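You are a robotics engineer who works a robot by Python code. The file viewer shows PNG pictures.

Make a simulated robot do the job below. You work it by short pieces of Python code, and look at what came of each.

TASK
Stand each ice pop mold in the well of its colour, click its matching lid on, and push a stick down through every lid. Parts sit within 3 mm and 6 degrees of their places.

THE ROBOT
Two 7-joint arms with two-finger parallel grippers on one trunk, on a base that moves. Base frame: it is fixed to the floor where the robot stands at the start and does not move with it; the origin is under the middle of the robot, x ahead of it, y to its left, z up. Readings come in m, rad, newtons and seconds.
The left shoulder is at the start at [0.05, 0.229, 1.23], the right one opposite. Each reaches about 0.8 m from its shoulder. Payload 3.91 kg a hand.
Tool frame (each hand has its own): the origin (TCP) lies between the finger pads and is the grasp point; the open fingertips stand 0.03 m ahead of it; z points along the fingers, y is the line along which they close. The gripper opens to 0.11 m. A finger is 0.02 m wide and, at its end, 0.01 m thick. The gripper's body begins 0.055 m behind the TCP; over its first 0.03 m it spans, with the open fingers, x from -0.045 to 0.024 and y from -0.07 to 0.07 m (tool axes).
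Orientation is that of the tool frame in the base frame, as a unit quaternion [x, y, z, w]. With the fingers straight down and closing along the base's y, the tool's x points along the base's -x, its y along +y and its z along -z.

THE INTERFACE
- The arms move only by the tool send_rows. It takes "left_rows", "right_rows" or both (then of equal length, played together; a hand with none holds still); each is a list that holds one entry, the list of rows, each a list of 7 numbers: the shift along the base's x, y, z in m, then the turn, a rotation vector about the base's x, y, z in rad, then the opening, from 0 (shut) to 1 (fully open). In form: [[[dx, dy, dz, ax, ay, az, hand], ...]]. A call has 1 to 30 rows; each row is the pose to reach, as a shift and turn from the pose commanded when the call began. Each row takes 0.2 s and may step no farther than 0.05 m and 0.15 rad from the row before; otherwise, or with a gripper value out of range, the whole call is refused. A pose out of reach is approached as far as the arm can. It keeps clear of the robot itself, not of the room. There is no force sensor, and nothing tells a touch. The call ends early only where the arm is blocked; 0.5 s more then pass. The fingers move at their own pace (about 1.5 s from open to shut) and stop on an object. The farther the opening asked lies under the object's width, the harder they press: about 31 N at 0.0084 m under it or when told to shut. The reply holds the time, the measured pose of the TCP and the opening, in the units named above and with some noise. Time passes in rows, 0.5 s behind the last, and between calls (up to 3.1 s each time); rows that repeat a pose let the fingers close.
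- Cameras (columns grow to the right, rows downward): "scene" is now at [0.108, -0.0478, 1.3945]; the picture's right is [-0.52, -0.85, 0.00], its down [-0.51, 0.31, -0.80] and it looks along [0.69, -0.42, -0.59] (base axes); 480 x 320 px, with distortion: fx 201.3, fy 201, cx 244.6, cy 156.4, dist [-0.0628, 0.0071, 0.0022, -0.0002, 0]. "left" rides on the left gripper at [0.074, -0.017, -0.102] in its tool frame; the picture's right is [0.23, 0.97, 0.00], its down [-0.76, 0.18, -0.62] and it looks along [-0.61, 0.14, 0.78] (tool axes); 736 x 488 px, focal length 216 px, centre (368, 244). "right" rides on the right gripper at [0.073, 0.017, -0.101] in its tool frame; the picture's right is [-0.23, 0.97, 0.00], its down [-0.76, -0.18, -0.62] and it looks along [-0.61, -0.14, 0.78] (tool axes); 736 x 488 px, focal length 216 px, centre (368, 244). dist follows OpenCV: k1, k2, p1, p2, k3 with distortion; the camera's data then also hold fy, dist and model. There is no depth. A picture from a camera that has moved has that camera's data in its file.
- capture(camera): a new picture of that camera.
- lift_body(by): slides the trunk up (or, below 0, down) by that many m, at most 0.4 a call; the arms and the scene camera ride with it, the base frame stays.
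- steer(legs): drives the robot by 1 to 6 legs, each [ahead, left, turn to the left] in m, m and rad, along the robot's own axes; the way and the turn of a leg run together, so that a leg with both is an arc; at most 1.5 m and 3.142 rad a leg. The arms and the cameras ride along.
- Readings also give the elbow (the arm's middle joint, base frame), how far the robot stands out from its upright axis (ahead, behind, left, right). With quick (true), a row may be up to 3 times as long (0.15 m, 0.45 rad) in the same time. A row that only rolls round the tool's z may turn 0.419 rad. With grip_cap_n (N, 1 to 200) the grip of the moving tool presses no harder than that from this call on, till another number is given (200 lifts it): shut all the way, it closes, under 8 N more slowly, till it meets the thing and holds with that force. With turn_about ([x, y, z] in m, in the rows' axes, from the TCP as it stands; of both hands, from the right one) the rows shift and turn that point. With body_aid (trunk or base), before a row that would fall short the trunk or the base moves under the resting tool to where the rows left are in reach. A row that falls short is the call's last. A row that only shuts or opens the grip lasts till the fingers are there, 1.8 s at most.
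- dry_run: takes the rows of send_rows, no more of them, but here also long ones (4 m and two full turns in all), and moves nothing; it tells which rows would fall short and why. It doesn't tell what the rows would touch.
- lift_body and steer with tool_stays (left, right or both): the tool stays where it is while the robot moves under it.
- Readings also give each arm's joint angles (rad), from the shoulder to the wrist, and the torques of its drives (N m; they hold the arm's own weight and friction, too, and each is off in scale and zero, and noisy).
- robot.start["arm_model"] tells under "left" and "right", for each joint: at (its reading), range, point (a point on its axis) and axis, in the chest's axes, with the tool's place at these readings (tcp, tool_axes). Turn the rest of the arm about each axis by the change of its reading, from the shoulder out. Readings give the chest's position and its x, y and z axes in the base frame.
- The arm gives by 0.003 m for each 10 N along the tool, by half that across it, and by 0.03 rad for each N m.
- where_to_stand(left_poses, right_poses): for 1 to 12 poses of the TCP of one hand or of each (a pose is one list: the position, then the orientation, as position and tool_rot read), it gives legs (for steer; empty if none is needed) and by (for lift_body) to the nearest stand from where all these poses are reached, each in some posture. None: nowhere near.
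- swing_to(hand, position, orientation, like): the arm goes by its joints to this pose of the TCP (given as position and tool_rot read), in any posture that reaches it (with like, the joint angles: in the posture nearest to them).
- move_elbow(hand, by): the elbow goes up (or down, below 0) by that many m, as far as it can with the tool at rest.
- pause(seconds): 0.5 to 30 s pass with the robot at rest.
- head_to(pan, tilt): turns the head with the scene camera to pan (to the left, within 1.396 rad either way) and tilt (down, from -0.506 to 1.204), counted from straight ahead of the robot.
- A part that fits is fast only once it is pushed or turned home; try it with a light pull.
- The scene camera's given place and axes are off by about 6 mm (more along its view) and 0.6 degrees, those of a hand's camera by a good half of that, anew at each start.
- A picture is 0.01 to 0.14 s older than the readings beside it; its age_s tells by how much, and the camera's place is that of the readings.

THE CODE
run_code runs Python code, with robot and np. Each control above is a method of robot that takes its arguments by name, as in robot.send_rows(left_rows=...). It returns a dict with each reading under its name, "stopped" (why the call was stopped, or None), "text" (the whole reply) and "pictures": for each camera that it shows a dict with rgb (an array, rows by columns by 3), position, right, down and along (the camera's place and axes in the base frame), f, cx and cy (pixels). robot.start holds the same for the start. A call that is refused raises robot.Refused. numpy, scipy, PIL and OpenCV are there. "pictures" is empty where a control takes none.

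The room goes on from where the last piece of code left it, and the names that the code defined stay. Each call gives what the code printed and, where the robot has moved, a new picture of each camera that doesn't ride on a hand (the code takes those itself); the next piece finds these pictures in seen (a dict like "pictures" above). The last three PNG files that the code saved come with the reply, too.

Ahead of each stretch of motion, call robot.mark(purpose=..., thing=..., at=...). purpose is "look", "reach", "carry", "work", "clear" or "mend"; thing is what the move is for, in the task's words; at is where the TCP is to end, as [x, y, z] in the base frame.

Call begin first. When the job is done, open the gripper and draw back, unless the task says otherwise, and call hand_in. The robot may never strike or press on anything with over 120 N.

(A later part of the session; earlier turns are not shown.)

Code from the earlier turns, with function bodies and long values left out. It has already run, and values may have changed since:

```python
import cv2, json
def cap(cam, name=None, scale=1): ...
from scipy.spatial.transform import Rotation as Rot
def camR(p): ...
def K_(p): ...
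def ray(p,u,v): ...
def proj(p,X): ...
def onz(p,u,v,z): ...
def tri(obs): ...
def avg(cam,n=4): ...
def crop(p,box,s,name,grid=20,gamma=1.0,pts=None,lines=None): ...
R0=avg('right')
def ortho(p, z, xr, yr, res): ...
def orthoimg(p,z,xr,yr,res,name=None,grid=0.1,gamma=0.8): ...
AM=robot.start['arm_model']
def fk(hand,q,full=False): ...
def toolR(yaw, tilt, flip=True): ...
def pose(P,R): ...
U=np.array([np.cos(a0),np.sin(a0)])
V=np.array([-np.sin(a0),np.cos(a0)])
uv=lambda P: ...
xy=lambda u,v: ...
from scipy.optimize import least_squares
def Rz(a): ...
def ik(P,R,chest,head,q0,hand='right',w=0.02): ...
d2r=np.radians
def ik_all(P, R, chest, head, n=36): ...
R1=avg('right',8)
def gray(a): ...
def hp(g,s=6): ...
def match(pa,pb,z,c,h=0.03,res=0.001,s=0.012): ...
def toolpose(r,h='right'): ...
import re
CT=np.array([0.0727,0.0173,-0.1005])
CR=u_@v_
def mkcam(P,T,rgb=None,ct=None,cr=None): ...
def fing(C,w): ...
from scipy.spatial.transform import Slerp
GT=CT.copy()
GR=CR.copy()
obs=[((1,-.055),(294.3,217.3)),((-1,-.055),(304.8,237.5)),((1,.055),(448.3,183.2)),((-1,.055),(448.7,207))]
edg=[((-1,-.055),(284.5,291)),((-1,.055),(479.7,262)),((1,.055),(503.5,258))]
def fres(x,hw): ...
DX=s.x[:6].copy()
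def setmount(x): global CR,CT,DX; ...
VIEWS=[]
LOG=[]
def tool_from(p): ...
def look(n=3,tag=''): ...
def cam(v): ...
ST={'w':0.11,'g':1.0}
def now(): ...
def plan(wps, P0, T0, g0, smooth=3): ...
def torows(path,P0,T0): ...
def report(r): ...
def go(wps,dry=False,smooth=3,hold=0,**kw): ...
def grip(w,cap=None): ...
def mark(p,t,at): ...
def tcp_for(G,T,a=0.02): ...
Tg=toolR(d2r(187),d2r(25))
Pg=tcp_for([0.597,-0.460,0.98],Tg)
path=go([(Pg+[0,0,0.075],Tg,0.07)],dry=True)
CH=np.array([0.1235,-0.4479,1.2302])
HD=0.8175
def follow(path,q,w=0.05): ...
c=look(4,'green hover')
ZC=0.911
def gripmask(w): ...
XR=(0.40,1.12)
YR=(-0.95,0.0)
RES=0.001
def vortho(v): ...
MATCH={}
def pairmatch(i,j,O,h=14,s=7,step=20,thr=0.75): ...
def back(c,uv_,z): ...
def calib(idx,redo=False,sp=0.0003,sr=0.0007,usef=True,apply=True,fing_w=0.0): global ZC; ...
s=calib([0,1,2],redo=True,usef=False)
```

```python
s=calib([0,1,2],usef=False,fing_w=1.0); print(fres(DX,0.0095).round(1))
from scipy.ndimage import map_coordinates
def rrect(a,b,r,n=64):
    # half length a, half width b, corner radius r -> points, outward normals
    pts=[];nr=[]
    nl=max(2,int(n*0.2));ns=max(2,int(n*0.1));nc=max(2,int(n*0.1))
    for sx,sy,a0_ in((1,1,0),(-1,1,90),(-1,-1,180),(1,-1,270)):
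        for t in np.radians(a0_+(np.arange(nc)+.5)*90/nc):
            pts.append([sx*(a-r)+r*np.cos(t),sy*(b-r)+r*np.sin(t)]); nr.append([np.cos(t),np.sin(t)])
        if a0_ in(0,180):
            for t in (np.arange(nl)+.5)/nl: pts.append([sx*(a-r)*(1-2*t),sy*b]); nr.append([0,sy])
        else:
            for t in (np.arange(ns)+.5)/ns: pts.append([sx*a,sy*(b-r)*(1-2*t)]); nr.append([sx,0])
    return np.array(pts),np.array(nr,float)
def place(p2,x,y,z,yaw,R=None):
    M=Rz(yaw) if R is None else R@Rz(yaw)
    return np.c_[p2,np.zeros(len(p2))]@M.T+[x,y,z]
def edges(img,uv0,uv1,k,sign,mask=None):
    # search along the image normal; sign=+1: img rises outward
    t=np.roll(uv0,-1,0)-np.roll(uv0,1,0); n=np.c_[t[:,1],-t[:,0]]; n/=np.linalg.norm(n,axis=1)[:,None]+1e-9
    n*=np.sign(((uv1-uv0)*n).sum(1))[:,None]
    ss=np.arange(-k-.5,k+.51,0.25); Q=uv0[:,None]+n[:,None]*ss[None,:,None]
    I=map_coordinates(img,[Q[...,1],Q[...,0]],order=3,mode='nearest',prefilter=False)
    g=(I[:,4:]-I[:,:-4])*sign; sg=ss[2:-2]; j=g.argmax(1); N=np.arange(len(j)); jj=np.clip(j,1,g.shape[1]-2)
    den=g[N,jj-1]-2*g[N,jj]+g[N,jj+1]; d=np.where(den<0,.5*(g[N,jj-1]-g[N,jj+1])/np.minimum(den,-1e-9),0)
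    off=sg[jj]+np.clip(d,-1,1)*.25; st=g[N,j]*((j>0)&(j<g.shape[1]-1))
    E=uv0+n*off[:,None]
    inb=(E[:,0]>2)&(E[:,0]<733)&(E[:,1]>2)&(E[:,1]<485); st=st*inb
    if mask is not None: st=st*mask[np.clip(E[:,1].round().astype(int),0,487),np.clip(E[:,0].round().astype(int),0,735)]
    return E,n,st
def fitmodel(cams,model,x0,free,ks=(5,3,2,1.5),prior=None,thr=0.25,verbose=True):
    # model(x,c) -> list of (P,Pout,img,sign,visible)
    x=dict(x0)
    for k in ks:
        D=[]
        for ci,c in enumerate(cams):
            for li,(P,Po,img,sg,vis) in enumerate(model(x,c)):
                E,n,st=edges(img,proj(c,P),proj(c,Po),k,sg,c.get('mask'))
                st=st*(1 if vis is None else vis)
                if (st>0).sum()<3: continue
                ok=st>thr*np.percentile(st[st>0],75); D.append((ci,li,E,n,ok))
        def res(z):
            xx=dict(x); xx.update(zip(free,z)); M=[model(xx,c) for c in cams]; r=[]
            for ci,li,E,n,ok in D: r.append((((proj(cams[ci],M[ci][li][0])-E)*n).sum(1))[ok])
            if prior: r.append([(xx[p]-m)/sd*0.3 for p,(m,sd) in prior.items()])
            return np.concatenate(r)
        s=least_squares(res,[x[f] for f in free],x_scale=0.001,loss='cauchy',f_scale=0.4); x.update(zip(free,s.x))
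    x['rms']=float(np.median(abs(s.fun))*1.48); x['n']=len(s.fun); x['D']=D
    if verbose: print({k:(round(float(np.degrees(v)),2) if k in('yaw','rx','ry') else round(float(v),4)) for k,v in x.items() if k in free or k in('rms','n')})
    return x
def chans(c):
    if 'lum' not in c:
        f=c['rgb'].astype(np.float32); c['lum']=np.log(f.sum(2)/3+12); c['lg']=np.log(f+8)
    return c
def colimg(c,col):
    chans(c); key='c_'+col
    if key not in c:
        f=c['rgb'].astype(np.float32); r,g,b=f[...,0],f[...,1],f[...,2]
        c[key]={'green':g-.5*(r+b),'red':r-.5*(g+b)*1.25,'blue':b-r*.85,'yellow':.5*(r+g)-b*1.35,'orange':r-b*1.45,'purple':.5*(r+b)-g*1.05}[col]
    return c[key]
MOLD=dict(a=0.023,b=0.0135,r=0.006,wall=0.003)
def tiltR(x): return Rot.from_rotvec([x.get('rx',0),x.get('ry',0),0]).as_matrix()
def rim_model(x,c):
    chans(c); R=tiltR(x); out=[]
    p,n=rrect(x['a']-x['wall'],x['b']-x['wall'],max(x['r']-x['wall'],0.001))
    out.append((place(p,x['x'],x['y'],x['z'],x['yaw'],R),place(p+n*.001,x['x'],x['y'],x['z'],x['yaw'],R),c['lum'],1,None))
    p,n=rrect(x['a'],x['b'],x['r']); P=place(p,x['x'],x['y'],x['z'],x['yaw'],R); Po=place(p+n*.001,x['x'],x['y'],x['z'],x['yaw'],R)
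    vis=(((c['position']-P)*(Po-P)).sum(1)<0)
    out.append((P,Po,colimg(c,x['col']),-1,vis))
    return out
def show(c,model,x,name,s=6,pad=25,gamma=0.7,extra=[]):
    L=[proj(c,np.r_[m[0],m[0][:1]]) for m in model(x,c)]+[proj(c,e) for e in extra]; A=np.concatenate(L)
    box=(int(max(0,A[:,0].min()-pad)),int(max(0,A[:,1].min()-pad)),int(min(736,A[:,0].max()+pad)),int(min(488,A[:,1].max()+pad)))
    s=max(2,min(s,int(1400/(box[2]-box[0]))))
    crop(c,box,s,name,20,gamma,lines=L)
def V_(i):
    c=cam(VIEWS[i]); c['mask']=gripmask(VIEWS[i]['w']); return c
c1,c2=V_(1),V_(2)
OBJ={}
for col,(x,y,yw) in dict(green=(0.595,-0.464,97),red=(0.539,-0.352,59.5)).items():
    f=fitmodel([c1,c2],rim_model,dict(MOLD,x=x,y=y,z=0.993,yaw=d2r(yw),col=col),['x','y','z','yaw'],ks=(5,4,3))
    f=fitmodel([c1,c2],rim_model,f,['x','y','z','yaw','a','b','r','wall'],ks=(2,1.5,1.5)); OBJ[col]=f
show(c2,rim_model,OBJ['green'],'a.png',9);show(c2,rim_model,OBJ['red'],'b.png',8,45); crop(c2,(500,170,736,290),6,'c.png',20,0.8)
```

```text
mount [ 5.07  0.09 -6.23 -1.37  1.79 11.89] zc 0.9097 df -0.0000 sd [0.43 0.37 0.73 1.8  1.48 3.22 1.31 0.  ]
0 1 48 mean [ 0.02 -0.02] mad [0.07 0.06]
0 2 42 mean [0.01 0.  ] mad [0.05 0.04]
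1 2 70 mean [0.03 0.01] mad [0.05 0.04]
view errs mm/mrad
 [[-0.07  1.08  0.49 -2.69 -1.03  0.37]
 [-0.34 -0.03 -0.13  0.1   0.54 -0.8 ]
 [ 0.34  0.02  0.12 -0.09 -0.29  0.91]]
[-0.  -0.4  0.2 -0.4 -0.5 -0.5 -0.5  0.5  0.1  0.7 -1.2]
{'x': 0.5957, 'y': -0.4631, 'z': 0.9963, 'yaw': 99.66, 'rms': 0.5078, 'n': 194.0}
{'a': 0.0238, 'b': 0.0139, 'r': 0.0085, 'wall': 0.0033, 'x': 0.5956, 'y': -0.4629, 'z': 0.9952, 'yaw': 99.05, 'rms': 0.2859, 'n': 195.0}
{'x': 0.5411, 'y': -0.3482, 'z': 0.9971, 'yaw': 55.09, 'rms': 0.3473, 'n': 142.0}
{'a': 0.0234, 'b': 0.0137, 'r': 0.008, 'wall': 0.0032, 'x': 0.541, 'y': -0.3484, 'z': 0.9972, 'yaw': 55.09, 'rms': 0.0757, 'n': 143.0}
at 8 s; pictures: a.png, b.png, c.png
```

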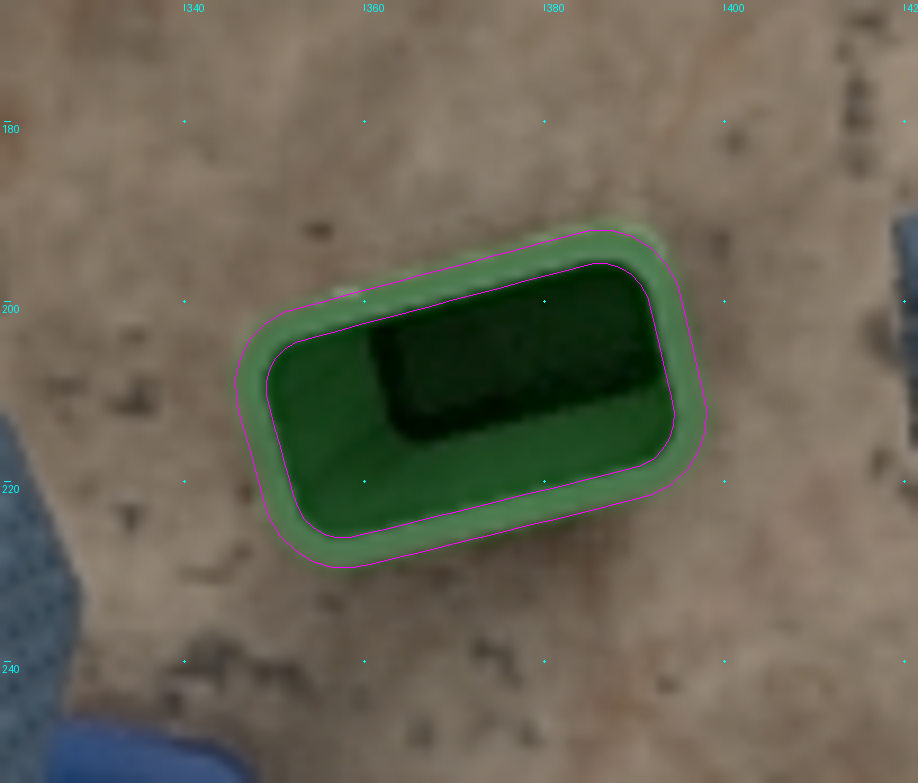

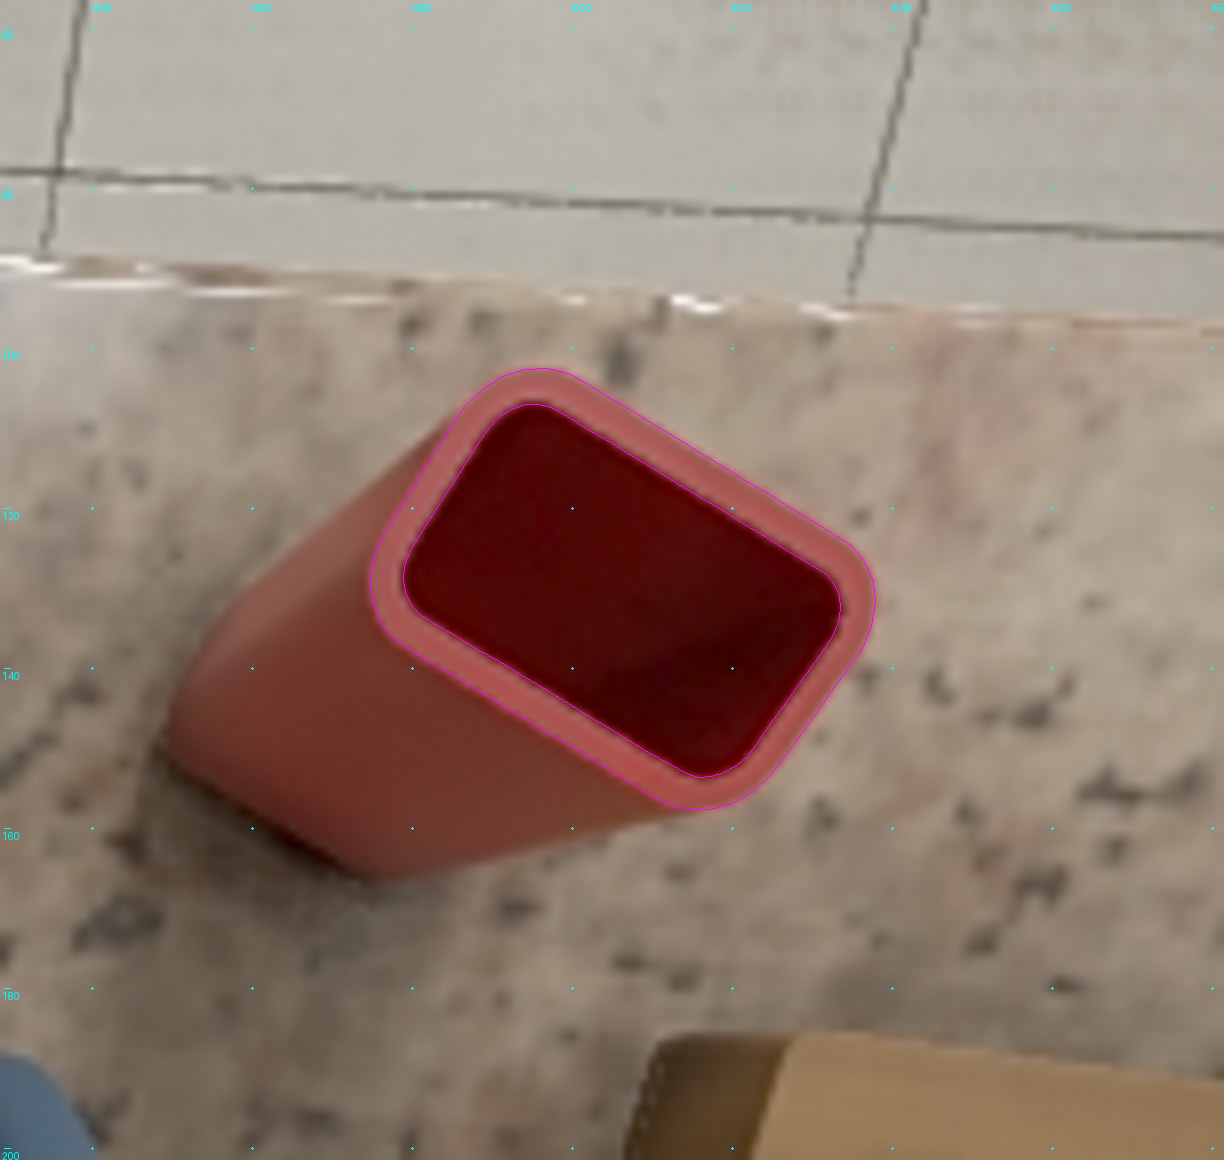

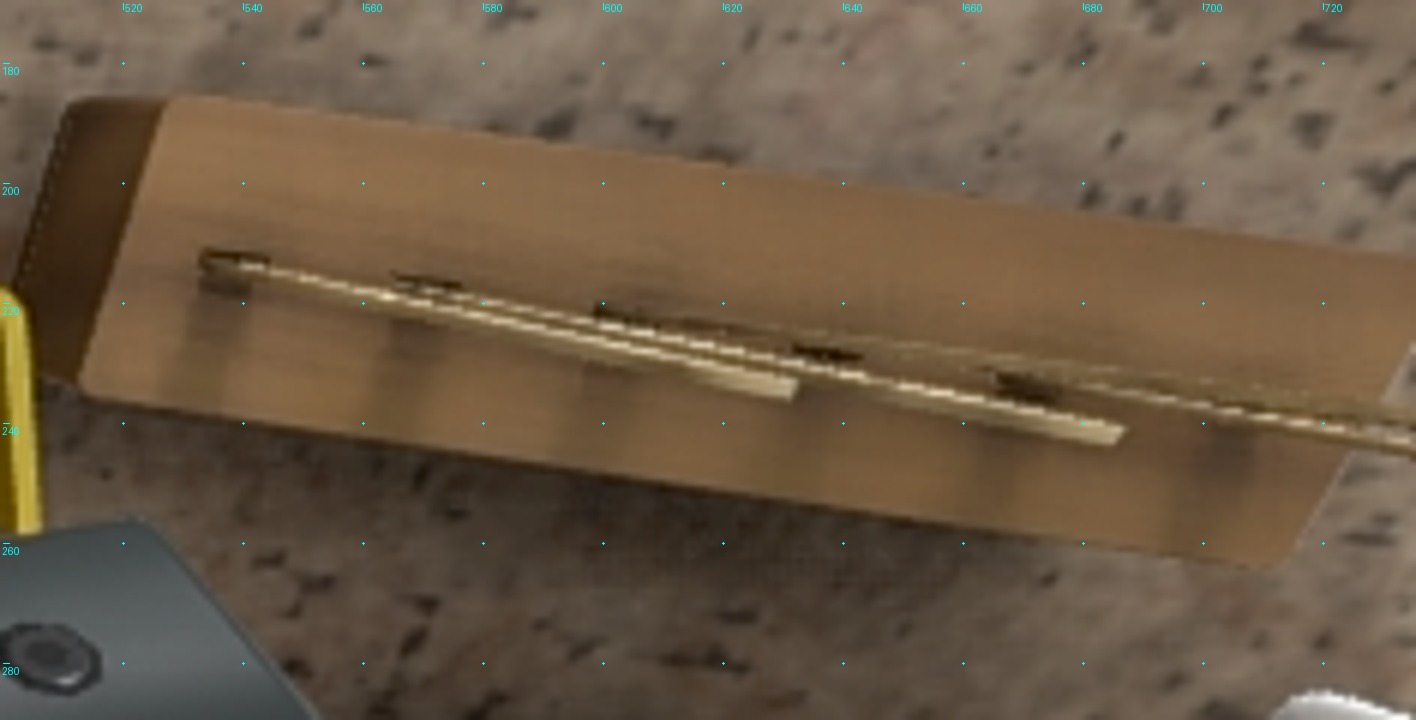

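```python
MOLD=dict(a=0.0234,b=0.0137,r=0.008,wall=0.0032)
def rim_in(x,c): return rim_model(x,c)[:1]
f=fitmodel([c1,c2],rim_in,dict(OBJ['green'],**MOLD),['x','y','z','yaw'],ks=(2,1.5))
f=fitmodel([c2],rim_in,dict(OBJ['green'],**MOLD,z=0.997),['x','y','yaw'],ks=(2,1.5)); OBJ['green']=f
Tg=toolR(f['yaw']+np.pi/2,d2r(25)); Pg=tcp_for([f['x'],f['y'],0.997-0.012],Tg)
P,T=now(); off=P-ST['cP']; print(off)
mark('reach','green mold',Pg)
go([(Pg-off*0.7+[0,0,0.035],Tg,0.07,0.7),(Pg-off*0.7,Tg,0.066,0.5)])
c=look(3,'green pre'); c['mask']=gripmask(ST['w'])
f=fitmodel([c],rim_model,f,['x','y','z','yaw'],ks=(3,2,1.5))
print('rim centre in tool',c['T'].T@(np.array([f['x'],f['y'],f['z']])-c['P']))
show(c,rim_model,f,'a.png',5,70,extra=[c['P']+np.array([[.0095,s*ST['w']/2,-.03],[.0095,s*ST['w']/2,.03],[-.0095,s*ST['w']/2,.03],[-.0095,s*ST['w']/2,-.03]])@c['T'].T for s in(1,-1)])
```

```text
{'x': 0.5955, 'y': -0.4629, 'z': 0.9965, 'yaw': 99.1, 'rms': 0.4181, 'n': 120.0}
{'x': 0.5953, 'y': -0.4627, 'yaw': 98.96, 'rms': 0.128, 'n': 60.0}
[-0.0009  0.001   0.001 ]
t 9.3 stopped None P [ 0.6032 -0.4614  1.0029] w 0.0656 q [-0.68  1.92  0.31  1.92 -1.03  1.32 -2.13] elbow [ 0.5945 -0.7064  1.3053] v -0.592 chest [0.1248, -0.4478, 1.2297] tau [9.0, 7.08, 3.65, -0.29, 0.21, 0.09, -0.11]
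  err to cmd mm [-1.1  0.7  0.5] deg [ 0.02  0.24 -0.34]
   ["right joints allow a turn about the tool's z of: [5.585, -0.873]"]
{'x': 0.5956, 'y': -0.463, 'z': 0.9967, 'yaw': 98.96, 'rms': 0.2317, 'n': 90.0}
rim centre in tool [ 0.0044 -0.0005  0.0089]
at 9 s; pictures: scene, a.png
```

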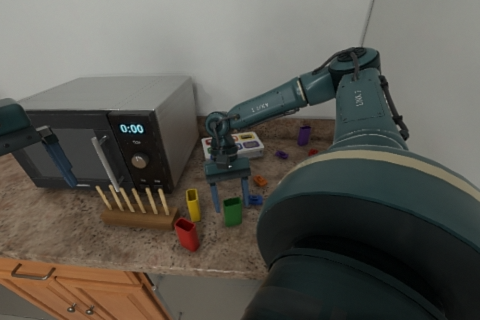

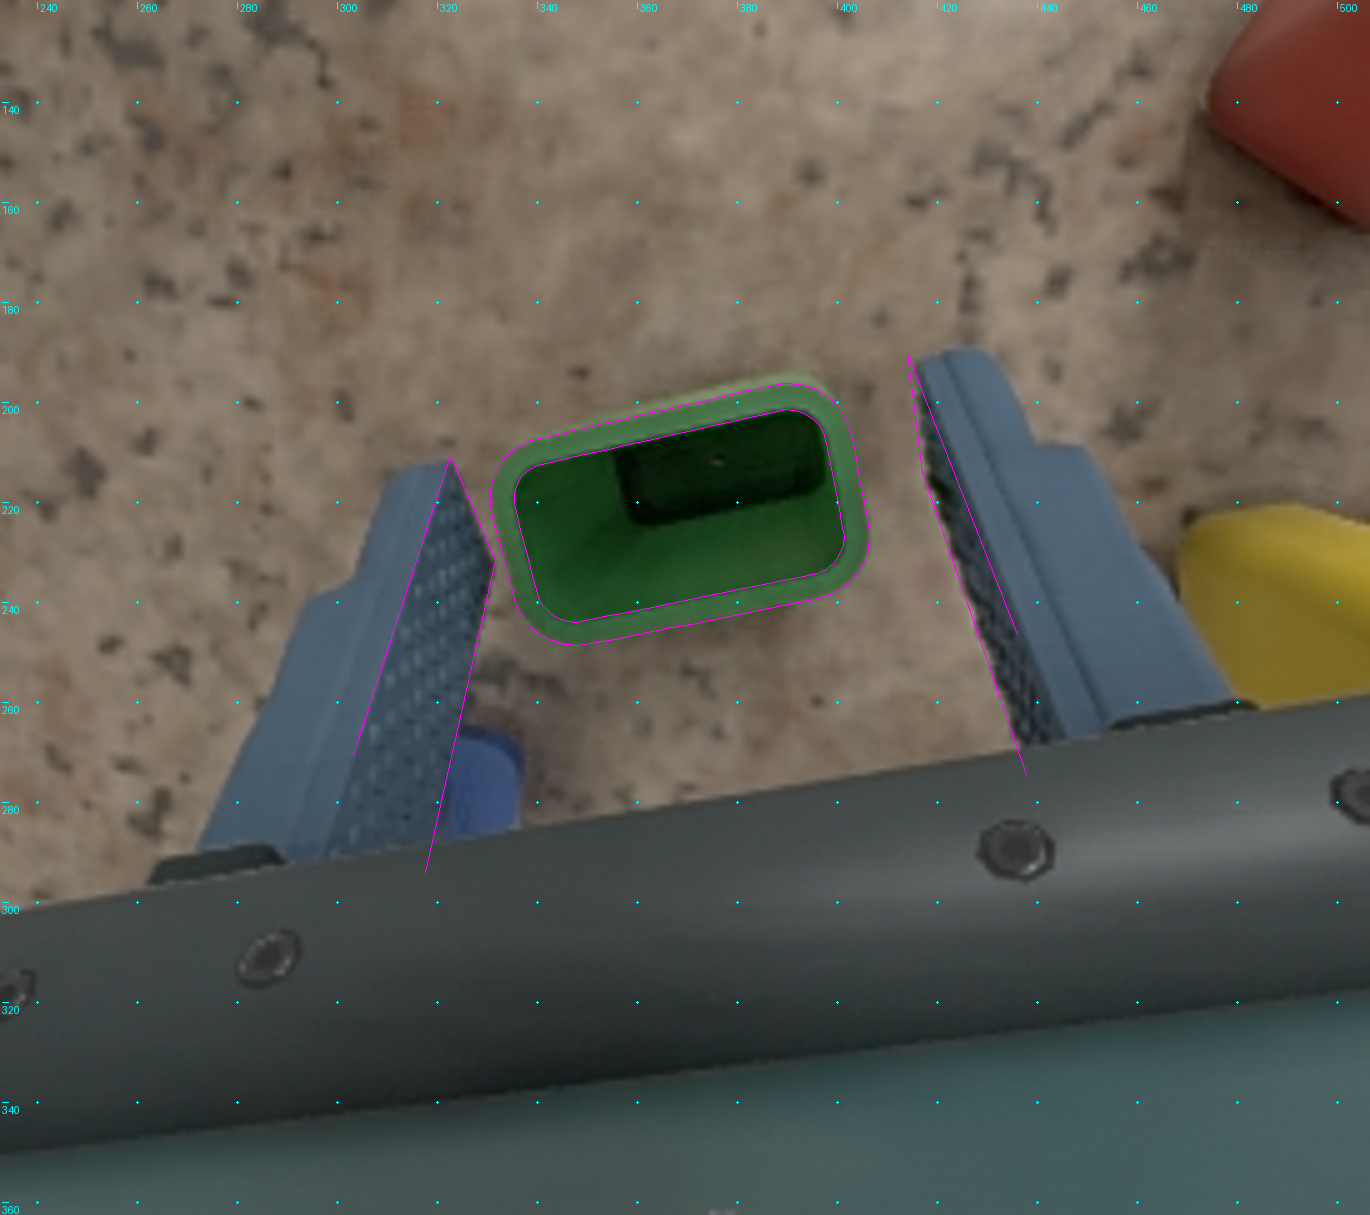

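```python
mark('reach','green mold',ST['cP'])
grip(0.0,cap=14)
c=look(3,'green held'); c['mask']=gripmask(ST['w']-0.0)
f=fitmodel([c],rim_in,f,['x','y','z','yaw'],ks=(3,2,1.5))
def inhand(c,f):
    R=tiltR(f)@Rz(f['yaw']); return c['T'].T@(np.array([f['x'],f['y'],f['z']])-c['P']),c['T'].T@R
HP,HR=inhand(c,f); print(HP,HR)
show(c,rim_model,f,'a.png',5,50)
Tw=toolR(d2r(10),d2r(25)); Pw=np.array([0.899,-0.424,1.075])-Tw@HP
P0=ST['cP']
wps=[(P0+[0,0,0.11],ST['cT']),(np.r_[0.72,-0.47,1.12],toolR(d2r(110),d2r(25))),(np.r_[0.86,-0.44,1.12],toolR(d2r(25),d2r(25))),(Pw,Tw)]
path=go(wps,dry=True); follow(path,ST['q'])
```

```text
t 10.7 stopped None P [ 0.6034 -0.4612  1.0031] w 0.0476 q [-0.68  1.92  0.31  1.92 -1.03  1.32 -2.13] elbow [ 0.5945 -0.7064  1.3053] v -0.592 chest [0.1248, -0.4478, 1.2297] tau [8.35, 6.6, 3.44, -0.3, 0.28, 0.12, -0.08]
  err to cmd mm [-0.9  0.9  0.7] deg [ 0.06  0.18 -0.32]
   ["right joints allow a turn about the tool's z of: [5.585, -0.873]"]
{'x': 0.5954, 'y': -0.4618, 'z': 0.9977, 'yaw': 98.22, 'rms': 0.0629, 'n': 19.0}
[0.0049 0.0006 0.0083] [[-0.0072  0.905   0.4253]
 [ 1.      0.0072  0.0016]
 [-0.0017  0.4253 -0.9051]]
27 rows: every row is in reach
[ 0.604 -0.462  1.015] [-0.63  1.9   0.31  1.93 -1.02  1.37 -2.12] 0.0000 [ 0.59 -0.71  1.31] v -0.60
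[ 0.604 -0.462  1.048] [-0.52  1.89  0.31  1.94 -1.    1.46 -2.09] 0.0000 [ 0.58 -0.72  1.31] v -0.61
[ 0.606 -0.462  1.088] [-0.41  1.88  0.32  1.93 -0.95  1.57 -2.05] 0.0000 [ 0.58 -0.73  1.31] v -0.62
[ 0.612 -0.463  1.11 ] [-0.35  1.87  0.33  1.9  -0.92  1.62 -1.99] 0.0000 [ 0.57 -0.73  1.32] v -0.62
[ 0.623 -0.463  1.114] [-0.31  1.84  0.3   1.87 -0.92  1.62 -1.9 ] 0.0000 [ 0.57 -0.74  1.31] v -0.63
[ 0.634 -0.464  1.114] [-0.27  1.81  0.28  1.84 -0.93  1.61 -1.8 ] 0.0000 [ 0.57 -0.74  1.3 ] v -0.63
[ 0.646 -0.465  1.115] [-0.23  1.77  0.26  1.81 -0.94  1.6  -1.7 ] 0.0000 [ 0.57 -0.75  1.29] v -0.64
[ 0.657 -0.466  1.116] [-0.18  1.73  0.24  1.79 -0.97  1.6  -1.59] 0.0000 [ 0.57 -0.76  1.28] v -0.65
[ 0.669 -0.467  1.117] [-0.13  1.68  0.22  1.77 -1.01  1.6  -1.47] 0.0000 [ 0.57 -0.76  1.27] v -0.65
[ 0.681 -0.467  1.117] [-0.08  1.63  0.22  1.75 -1.06  1.6  -1.34] 0.0001 [ 0.56 -0.76  1.25] v -0.65
[ 0.692 -0.468  1.118] [-0.06  1.57  0.25  1.74 -1.12  1.61 -1.21] 0.0001 [ 0.56 -0.77  1.23] v -0.66
[ 0.704 -0.469  1.119] [-0.05  1.52  0.29  1.73 -1.19  1.62 -1.09] 0.0001 [ 0.56 -0.77  1.22] v -0.66
[ 0.716 -0.469  1.12 ] [-0.05  1.49  0.32  1.72 -1.24  1.6  -0.96] 0.0000 [ 0.56 -0.77  1.21] v -0.66
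[ 0.728 -0.468  1.12 ] [-0.06  1.49  0.33  1.72 -1.28  1.57 -0.85] 0.0000 [ 0.56 -0.77  1.21] v -0.66
[ 0.741 -0.465  1.12 ] [-0.06  1.5   0.32  1.71 -1.31  1.51 -0.73] 0.0000 [ 0.56 -0.77  1.21] v -0.66
[ 0.754 -0.463  1.12 ] [-0.07  1.54  0.3   1.7  -1.33  1.44 -0.61] 0.0000 [ 0.56 -0.77  1.22] v -0.66
[ 0.767 -0.46   1.12 ] [-0.1   1.58  0.28  1.69 -1.34  1.36 -0.48] 0.0000 [ 0.56 -0.77  1.24] v -0.66
[ 0.78  -0.457  1.12 ] [-0.14  1.64  0.27  1.67 -1.34  1.28 -0.35] 0.0000 [ 0.57 -0.76  1.25] v -0.65
[ 0.793 -0.454  1.12 ] [-0.19  1.7   0.26  1.66 -1.34  1.2  -0.22] 0.0000 [ 0.57 -0.76  1.27] v -0.65
[ 0.806 -0.451  1.12 ] [-0.25  1.77  0.27  1.64 -1.35  1.13 -0.07] 0.0000 [ 0.57 -0.75  1.29] v -0.64
[ 0.819 -0.449  1.12 ] [-0.32  1.83  0.28  1.61 -1.35  1.07  0.07] 0.0000 [ 0.57 -0.74  1.31] v -0.63
[ 0.832 -0.446  1.12 ] [-0.38  1.9   0.28  1.58 -1.36  1.03  0.22] 0.0000 [ 0.58 -0.73  1.32] v -0.61
[ 0.846 -0.443  1.12 ] [-0.45  1.97  0.29  1.54 -1.36  0.99  0.37] 0.0000 [ 0.58 -0.71  1.34] v -0.60
[ 0.859 -0.439  1.115] [-0.53  2.04  0.3   1.49 -1.35  0.96  0.52] 0.0000 [ 0.59 -0.69  1.35] v -0.58
[ 0.875 -0.433  1.101] [-0.64  2.12  0.31  1.42 -1.34  0.91  0.67] 0.0000 [ 0.59 -0.66  1.35] v -0.55
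[ 0.886 -0.427  1.086] [-0.74  2.17  0.33  1.36 -1.32  0.88  0.77] 0.0000 [ 0.6  -0.64  1.35] v -0.53
[ 0.891 -0.425  1.08 ] [-0.77  2.19  0.33  1.33 -1.32  0.87  0.81] 0.0000 [ 0.6  -0.63  1.35] v -0.52
at 11 s; pictures: scene, a.png
```

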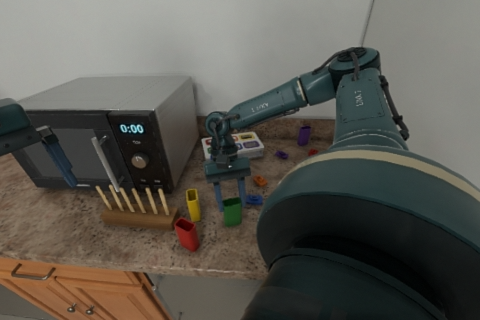

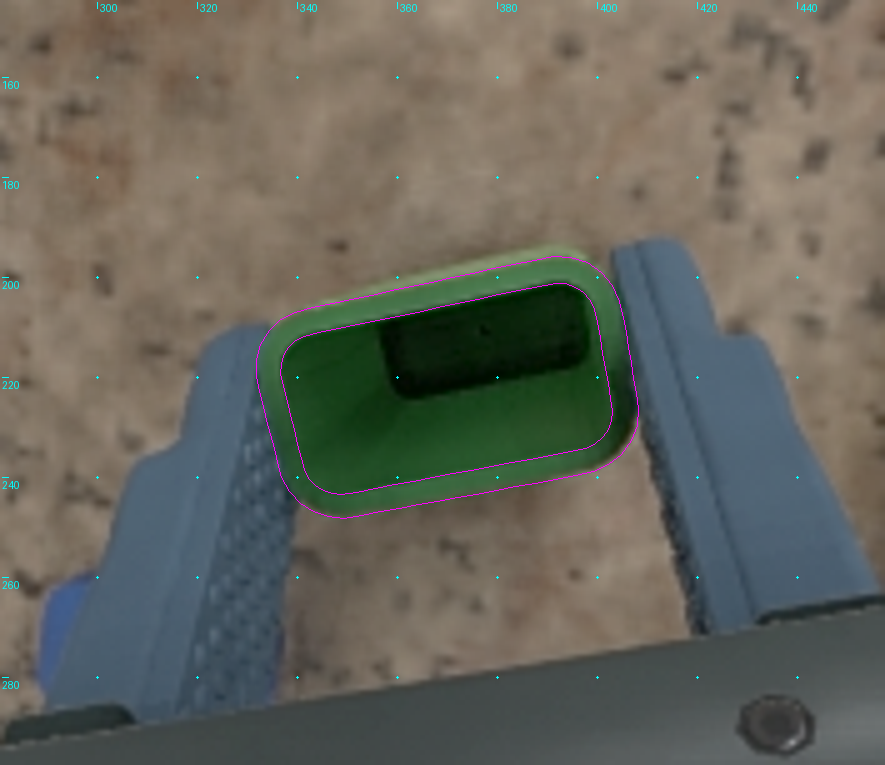

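```python
c.pop('mask'); f=fitmodel([c],rim_model,f,['x','y','z','yaw'],ks=(2,1.5)); HP,HR=inhand(c,f); print(HP)
mark('carry','green mold',Pw-[0,0,0.07])
go(wps)
c=look(4,'green over well'); crop(c,(130,20,620,310),3,'a.png',20,0.9)
```

```text
{'x': 0.5955, 'y': -0.462, 'z': 0.996, 'yaw': 98.43, 'rms': 0.2996, 'n': 80.0}
[0.0041 0.0004 0.0097]
t 16.6 stopped None P [ 0.891  -0.4228  1.0802] w 0.0476 q [-0.76  2.23  0.28  1.33 -1.26  0.85  0.8 ] elbow [ 0.5993 -0.6271  1.354 ] v -0.514 chest [0.1242, -0.4474, 1.2276] tau [13.72, 6.82, 3.1, -2.88, -0.23, -0.45, -0.12]
  err to cmd mm [-0.   2.  -0.2] deg [-0.15 -0.12 -0.16]
   ["right joints allow a turn about the tool's z of: [2.443, -3.84]"]
at 17 s; pictures: scene, a.png
```

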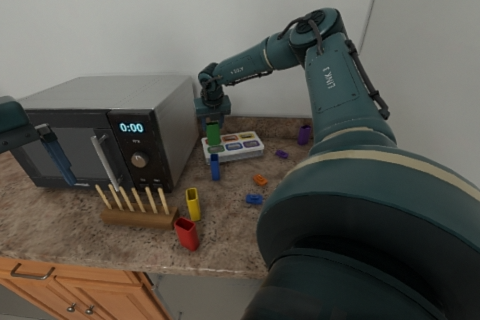

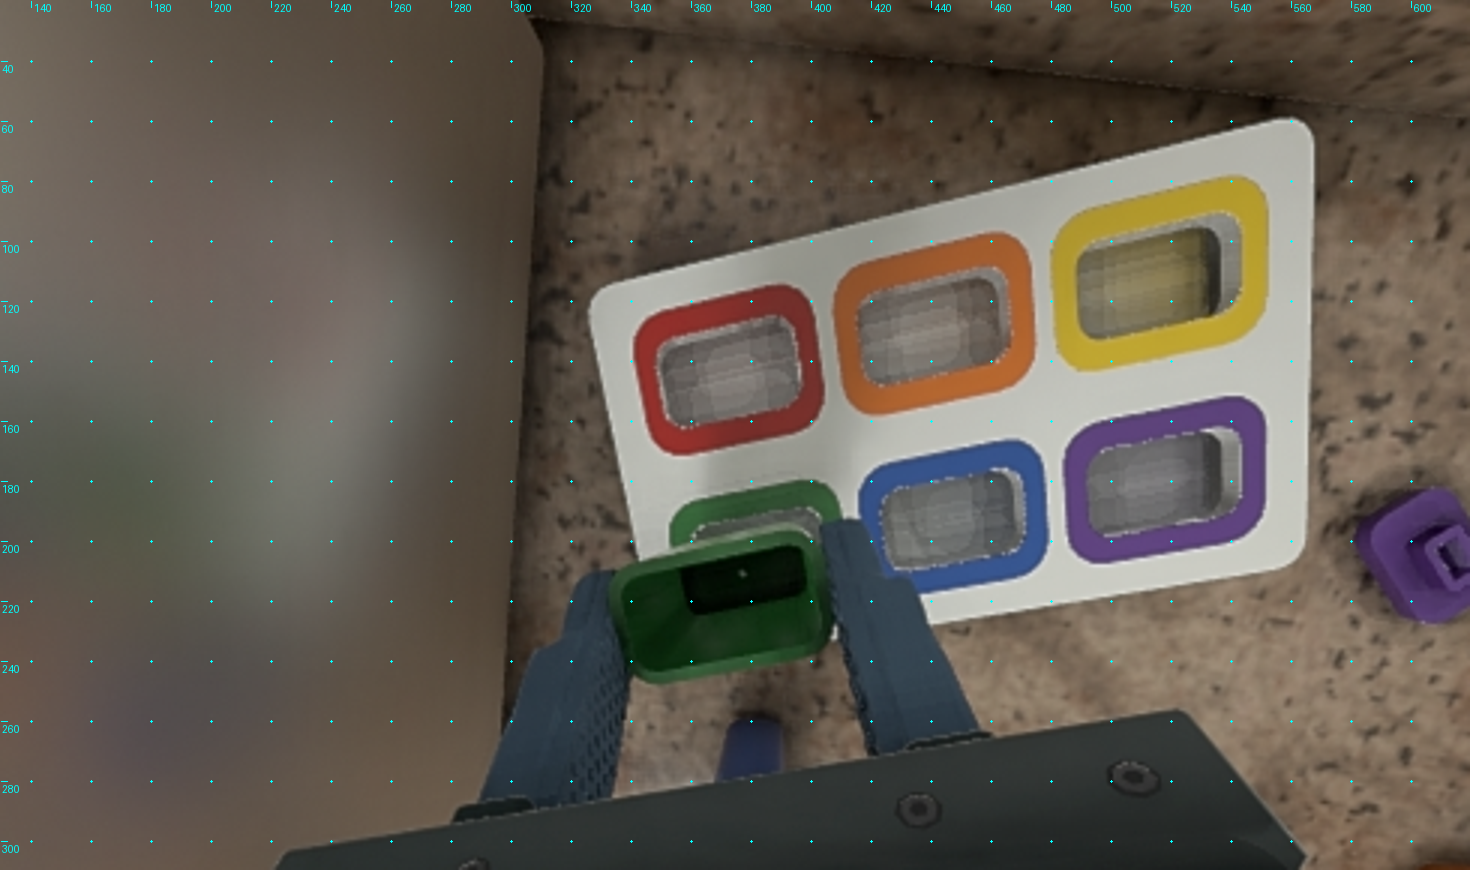

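```python
print([(i,v['tag']) for i,v in enumerate(VIEWS)])
s=calib([0,1,2,3,5],usef=False,fing_w=1.0); print(fres(DX,0.0095).round(1))
WELL={'red':(-1,1),'orange':(0,1),'yellow':(1,1),'green':(-1,-1),'blue':(0,-1),'purple':(1,-1)}
def wellpos(x,col):
    i,j=WELL[col]; return np.array([x['x'],x['y'],x['z']])+Rz(x['yaw'])@np.array([j*x['pr']/2,-i*x['pc'],0])
def satimg(c):
    if 'sat' not in c:
        f=c['rgb'].astype(np.float32); c['sat']=f.max(2)-f.min(2)
    return c['sat']
def minimg(c):
    if 'mn' not in c: c['mn']=c['rgb'].astype(np.float32).min(2)
    return c['mn']
def stand_model(x,c):
    out=[]; chans(c)
    for col in x.get('cols',WELL):
        w=wellpos(x,col); yw=x['yaw']+np.pi/2
        p,n=rrect(x['oa'],x['ob'],x['or'],40); out.append((place(p,*w,yw),place(p+n*.001,*w,yw),satimg(c),-1,None))
        if x.get('inner',1):
            p,n=rrect(x['ia'],x['ib'],x['ir'],40); out.append((place(p,*w,yw),place(p+n*.001,*w,yw),satimg(c),1,None))
    return out
c5=V_(5); c1=V_(1)
pts={'red':(372.5,142.5),'orange':(441,127.5),'yellow':(516.5,110.5),'blue':(447,192),'purple':(517.5,179.5)}
for k,v in pts.items(): print(k,onz(c5,*v,0.966))
W={k:onz(c5,*v,0.966) for k,v in pts.items()}
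ctr=(W['orange']+W['blue'])/2; d=W['yellow']-W['red']
x0={'x':ctr[0],'y':ctr[1],'z':0.966,'yaw':np.arctan2(d[1],d[0])+np.pi/2,'pc':np.linalg.norm(d)/2,'pr':np.linalg.norm(W['orange']-W['blue']),'oa':.032,'ob':.022,'or':.012,'ia':.025,'ib':.015,'ir':.008}
cv2.fillPoly(c5['mask'],[np.array([[325,205],[410,190],[415,250],[330,255]])],0)
SD=fitmodel([c5],stand_model,x0,['x','y','yaw','pc','pr','oa','ob','or','ia','ib','ir'],ks=(3,2,2))
SD=fitmodel([c5,c1],stand_model,SD,['x','y','z','yaw','pc','pr','oa','ob','or','ia','ib','ir'],ks=(2,1.5,1.5))
show(c5,stand_model,SD,'a.png',6,15,0.9); show(c1,stand_model,SD,'b.png',10,15,0.9)
crop(c5,(320,170,430,260),12,'c.png',10,0.55)
```

```text
[(0, 'R0'), (1, 'R1'), (2, 'green hover'), (3, 'green pre'), (4, 'green held'), (5, 'green over well')]
mount [ 5.02  0.51 -6.31  2.1   1.06  7.47] zc 0.9090 df -0.0000 sd [0.38 0.34 0.74 0.96 0.76 1.93 0.94 0.  ]
0 1 48 mean [ 0.03 -0.02] mad [0.07 0.05]
0 2 42 mean [0.02 0.01] mad [0.05 0.05]
0 3 32 mean [-0.  0.] mad [0.06 0.09]
1 2 70 mean [0.01 0.01] mad [0.05 0.03]
1 3 62 mean [-0.01  0.01] mad [0.06 0.04]
1 5 42 mean [ 0.   -0.01] mad [0.04 0.07]
2 3 115 mean [-0.  0.] mad [0.04 0.05]
view errs mm/mrad
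 [[-0.68  0.01  0.41  0.1   0.27  0.13]
 [-0.55  0.02 -0.1   0.67  1.   -0.6 ]
 [ 0.37  0.01 -0.09  0.29 -0.44  0.34]
 [ 0.05  0.26  0.13 -2.03 -0.01  1.49]
 [ 0.02 -0.31  0.06 -0.01 -0.18 -0.21]]
[-0.5 -1.1 -0.3 -1.1 -0.9 -0.4 -1.   0.6 -1.1 -0.4 -2.5]
red [ 0.9671 -0.4183  0.966 ]
orange [ 0.9767 -0.4873  0.966 ]
yellow [ 0.9868 -0.5568  0.966 ]
blue [ 0.9137 -0.4959  0.966 ]
purple [ 0.9232 -0.5651  0.966 ]
{'x': 0.9439, 'y': -0.4915, 'yaw': 8.13, 'pc': 0.0698, 'pr': 0.064, 'oa': 0.0316, 'ob': 0.0238, 'or': 0.0129, 'ia': 0.0246, 'ib': 0.0149, 'ir': 0.0082, 'rms': 0.163, 'n': 388.0}
{'x': 0.9445, 'y': -0.4928, 'z': 0.9606, 'yaw': 8.14, 'pc': 0.0713, 'pr': 0.0654, 'oa': 0.0323, 'ob': 0.0243, 'or': 0.0133, 'ia': 0.0251, 'ib': 0.0153, 'ir': 0.0084, 'rms': 0.1709, 'n': 491.0}
at 17 s; pictures: a.png, b.png, c.png
```

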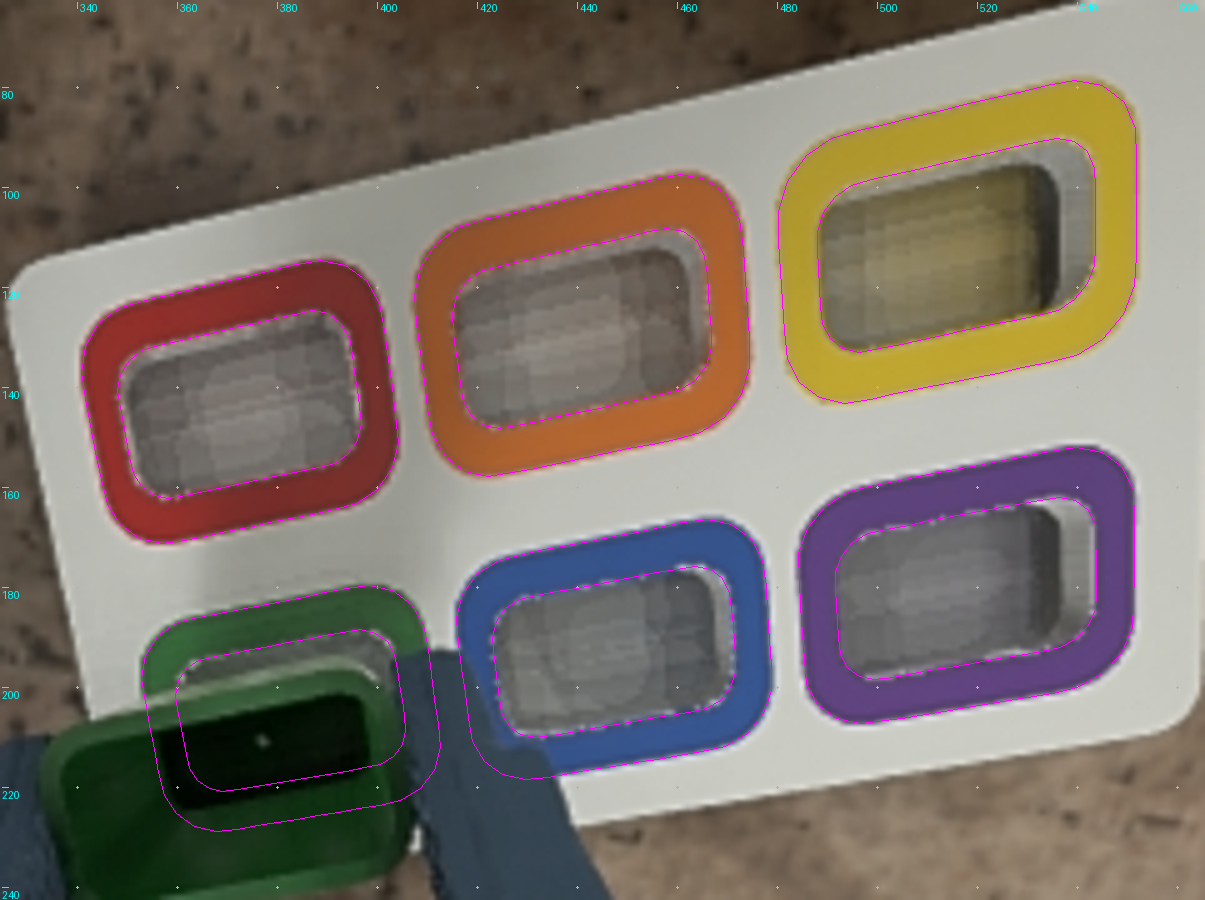

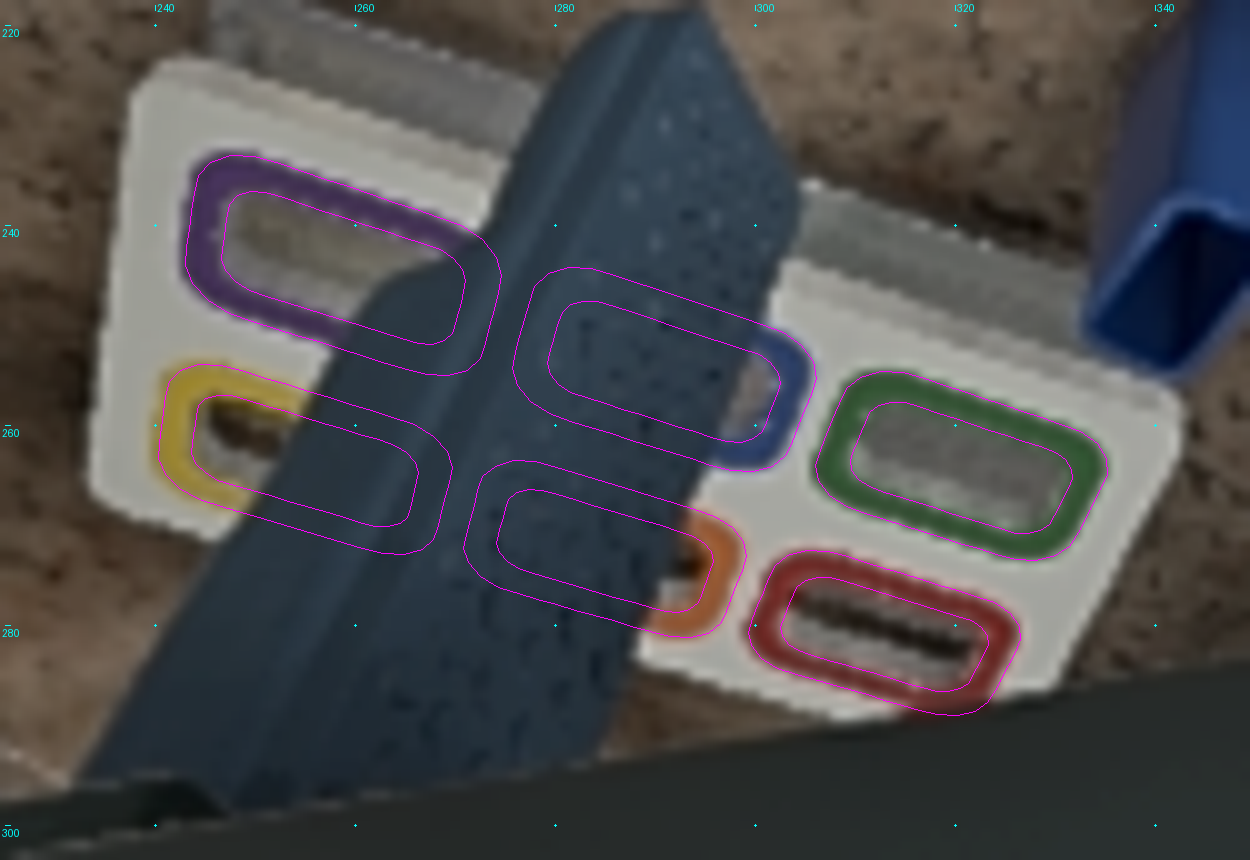

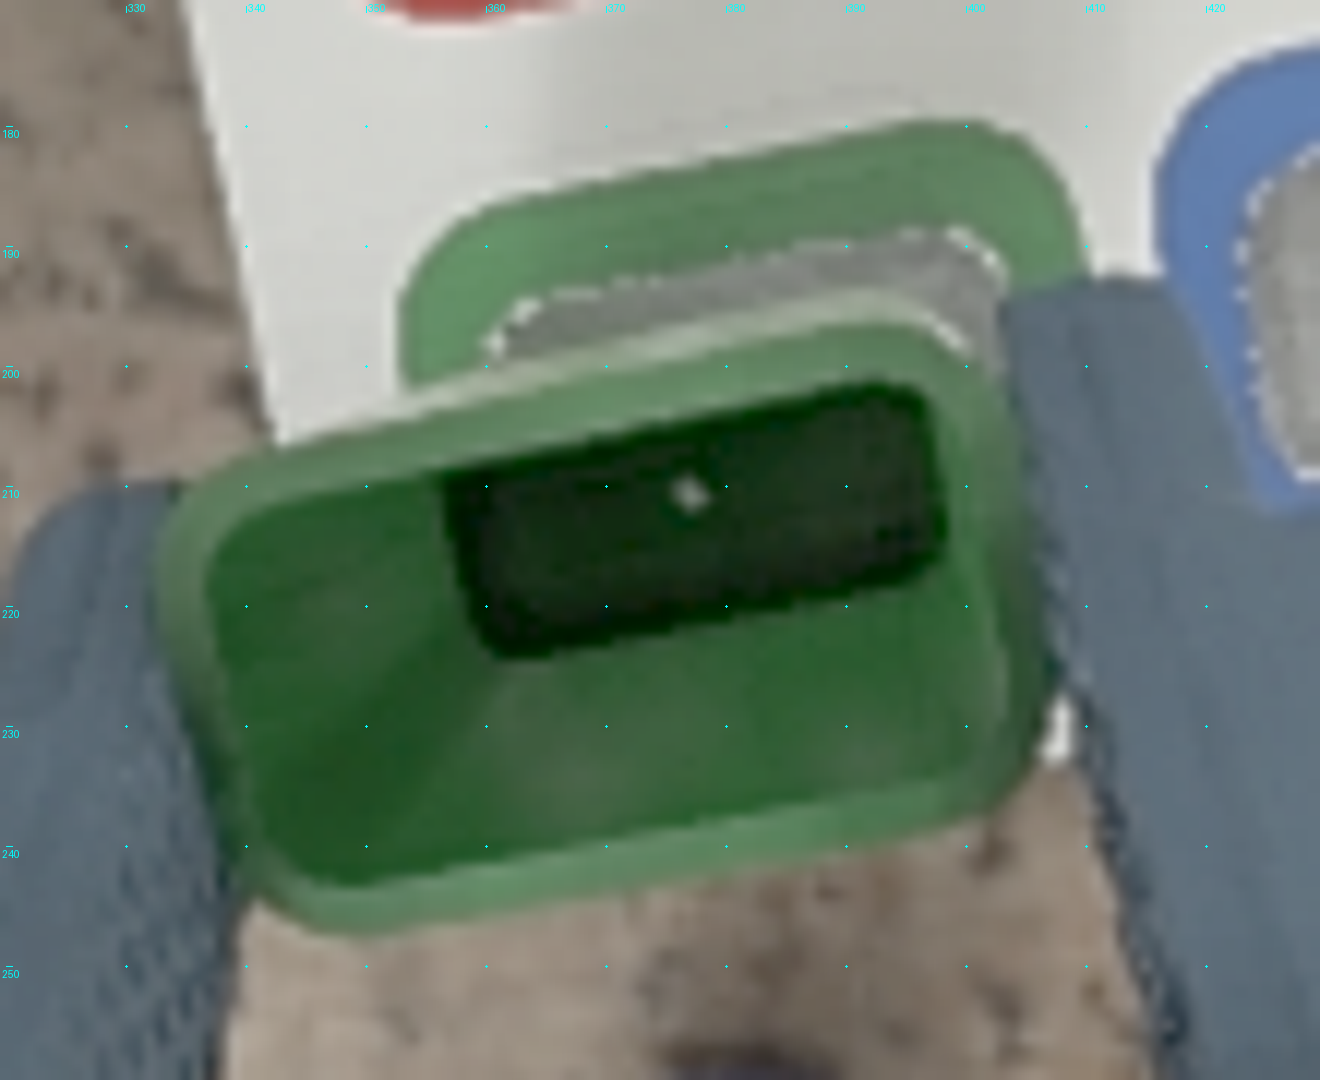

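```python
def calib2(idx,sp=0.0003,sr=0.0007,sf=0.003,sc=0.001,fw=1.0,apply=False,verbose=True):
    global ZC
    need=[(i,j) for i in idx for j in idx if i<j and ((i,j) not in MATCH)]
    O={i:vortho(VIEWS[i]) for i in set(sum(need,()))}
    for i,j in need: MATCH[i,j]=pairmatch(i,j,O)
    prs=[(i,j) for i in idx for j in idx if i<j and len(MATCH[i,j])>=4]
    sub={k:MATCH[k][np.linspace(0,len(MATCH[k])-1,min(24,len(MATCH[k]))).astype(int)] for k in prs}
    def res(x):
        ct=GT+x[:3]; cr=Rot.from_rotvec(x[3:6]).as_matrix()@GR; cs={};pr=[]
        for n,i in enumerate(idx):
            e=x[10+6*n:16+6*n]; v=VIEWS[i]; k=10 if i==0 else 1
            cs[i]=mkcam(v['P']+e[:3],Rot.from_rotvec(e[3:]).as_matrix()@v['T'],None,ct,cr); cs[i]['f']=216.3*(1+x[7])
            cs[i]['cx']=368.+x[8]*1000; cs[i]['cy']=244.+x[9]*1000
            pr+=[e[:3]/sp/k,e[3:]/sr/k]
        r=[]
        for i,j in prs:
            m=sub[i,j]; r.append((back(cs[i],m[:,:2],x[6])-back(cs[j],m[:,2:],x[6]))[:,:2].ravel()/0.0002)
        return np.concatenate(r+pr+[x[:3]/0.005,x[3:6]/0.007,[x[7]/sf],x[8:10]/sc,fres(x,0.0095)*fw])
    s=least_squares(res,np.r_[DX,ZC,0,0,0,np.zeros(6*len(idx))],x_scale=0.001,loss='soft_l1',f_scale=1.5)
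    cov=np.linalg.inv(s.jac.T@s.jac)
    print('mount',(s.x[:6]*1000).round(2),'zc %.4f'%s.x[6],'intr',(s.x[7:10]*1000).round(2),'sd',(np.sqrt(np.diag(cov))[:10]*1000).round(2),'cost %.1f'%s.cost)
    if verbose: print((s.x[10:].reshape(-1,6)*1000).round(2))
    if apply: setmount(s.x[:6]); ZC=s.x[6]
    return s
s=calib2([0,1,2,3,5]); s=calib2([0,1,2,3,5],fw=0)
print('reading minus camera-derived tool pose',np.mean(ST['dm'],0)*1000)
def held_model(x,c):
    # rim inner edge plus the inner floor's edge
    out=rim_model(x,c)[:1]; R=tiltR(x); B=np.array([x['x'],x['y'],x['z']])+R@[0,0,-x.get('D',0.084)]
    p,n=rrect(x.get('fa',x['a']-x['wall']),x.get('fb',x['b']-x['wall']),0.0045)
    P=place(p,*B,x['yaw'],R); Po=place(p+n*.001,*B,x['yaw'],R)
    vis=(((c['position']-P)*(Po-P)).sum(1)<-1e-6*3)
    out.append((P,Po,c['lum'],1,vis)); return out
c3=cam(VIEWS[3]); g=fitmodel([c3],rim_in,dict(OBJ['green'],z=0.9965),['x','y','z','yaw'],ks=(2,1.5))
g=fitmodel([c3],held_model,dict(g,rx=0,ry=0,D=0.084),['rx','ry'],ks=(3,2,1.5))
print('dot pre',onz(c3,376.3,211.5,ZC+0.003))
show(c3,held_model,g,'a.png',10,10,0.5)
c5=cam(VIEWS[5]); Ph=c5['P']+c5['T']@HP
h=fitmodel([c5],rim_in,dict(g,x=Ph[0],y=Ph[1],z=Ph[2],yaw=d2r(100),rx=0,ry=0),['x','y','z','yaw'],ks=(2,1.5))
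h=fitmodel([c5],held_model,h,['x','y','z','yaw','rx','ry'],ks=(3,2,1.5))
print('dot now',onz(c5,376.9,210.6,h['z']-0.084),'well',wellpos(SD,'green'))
show(c5,held_model,h,'b.png',10,10,0.5)
```

```text
mount [ 5.29  0.37 -6.13  1.67  1.42  9.52] zc 0.9090 intr [-0.57 -0.59 -0.32] sd [0.39 0.31 0.71 0.82 0.74 1.74 0.84 1.56 0.15 0.22] cost 45.0
[[-0.65  0.32  0.41 -0.88  1.46 -0.85]
 [-0.31 -0.09 -0.27  0.16  0.7  -0.79]
 [ 0.27 -0.09 -0.06  0.42 -0.33  0.08]
 [-0.02  0.36  0.2  -1.87 -0.1   1.47]
 [ 0.05 -0.11  0.1  -0.3  -0.06 -0.07]]
mount [ 5.86  1.14 -7.27  1.28  0.97 11.4 ] zc 0.9098 intr [ 0.97 -0.47 -0.25] sd [0.69 0.6  1.45 1.01 0.86 2.37 1.46 2.03 0.18 0.3 ] cost 40.2
[[-0.56  0.87  0.74 -1.17  1.41 -0.76]
 [-0.09  0.03 -0.08  0.11  0.3  -0.77]
 [ 0.18 -0.24 -0.1   0.77 -0.11 -0.  ]
 [-0.09  0.16  0.07 -1.54  0.1   1.36]
 [ 0.01  0.02  0.1  -0.25  0.13 -0.21]]
reading minus camera-derived tool pose [-0.8905  0.5853  0.4517  1.0506 -2.6801 -1.2743]
{'x': 0.5958, 'y': -0.4626, 'z': 0.9976, 'yaw': 99.18, 'rms': 0.085, 'n': 58.0}
{'rms': 0.1397, 'n': 94.0, 'rx': -0.4, 'ry': -0.41}
dot pre [ 0.5964 -0.4628  0.912 ]
Traceback (most recent call last):
  File "code23", line 38, in <module>
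    show(c3,held_model,g,'a.png',10,10,0.5)
    ~~~~^^^^^^^^^^^^^^^^^^^^^^^^^^^^^^^^^^^
  File "code18", line 73, in show
    L=[proj(c,np.r_[m[0],m[0][:1]]) for m in model(x,c)]+[proj(c,e) for e in extra]; A=np.concatenate(L)
                                             ~~~~~^^^^^
  File "code23", line 30, in held_model
    out=rim_model(x,c)[:1]; R=tiltR(x); B=np.array([x['x'],x['y'],x['z']])+R@[0,0,-x.get('D',0.084)]
                                                                                  ^^^^^^^^^^^^^^^^^
TypeError: bad operand type for unary -: 'list'
at 17 s; pictures: none, as the robot has not moved
```

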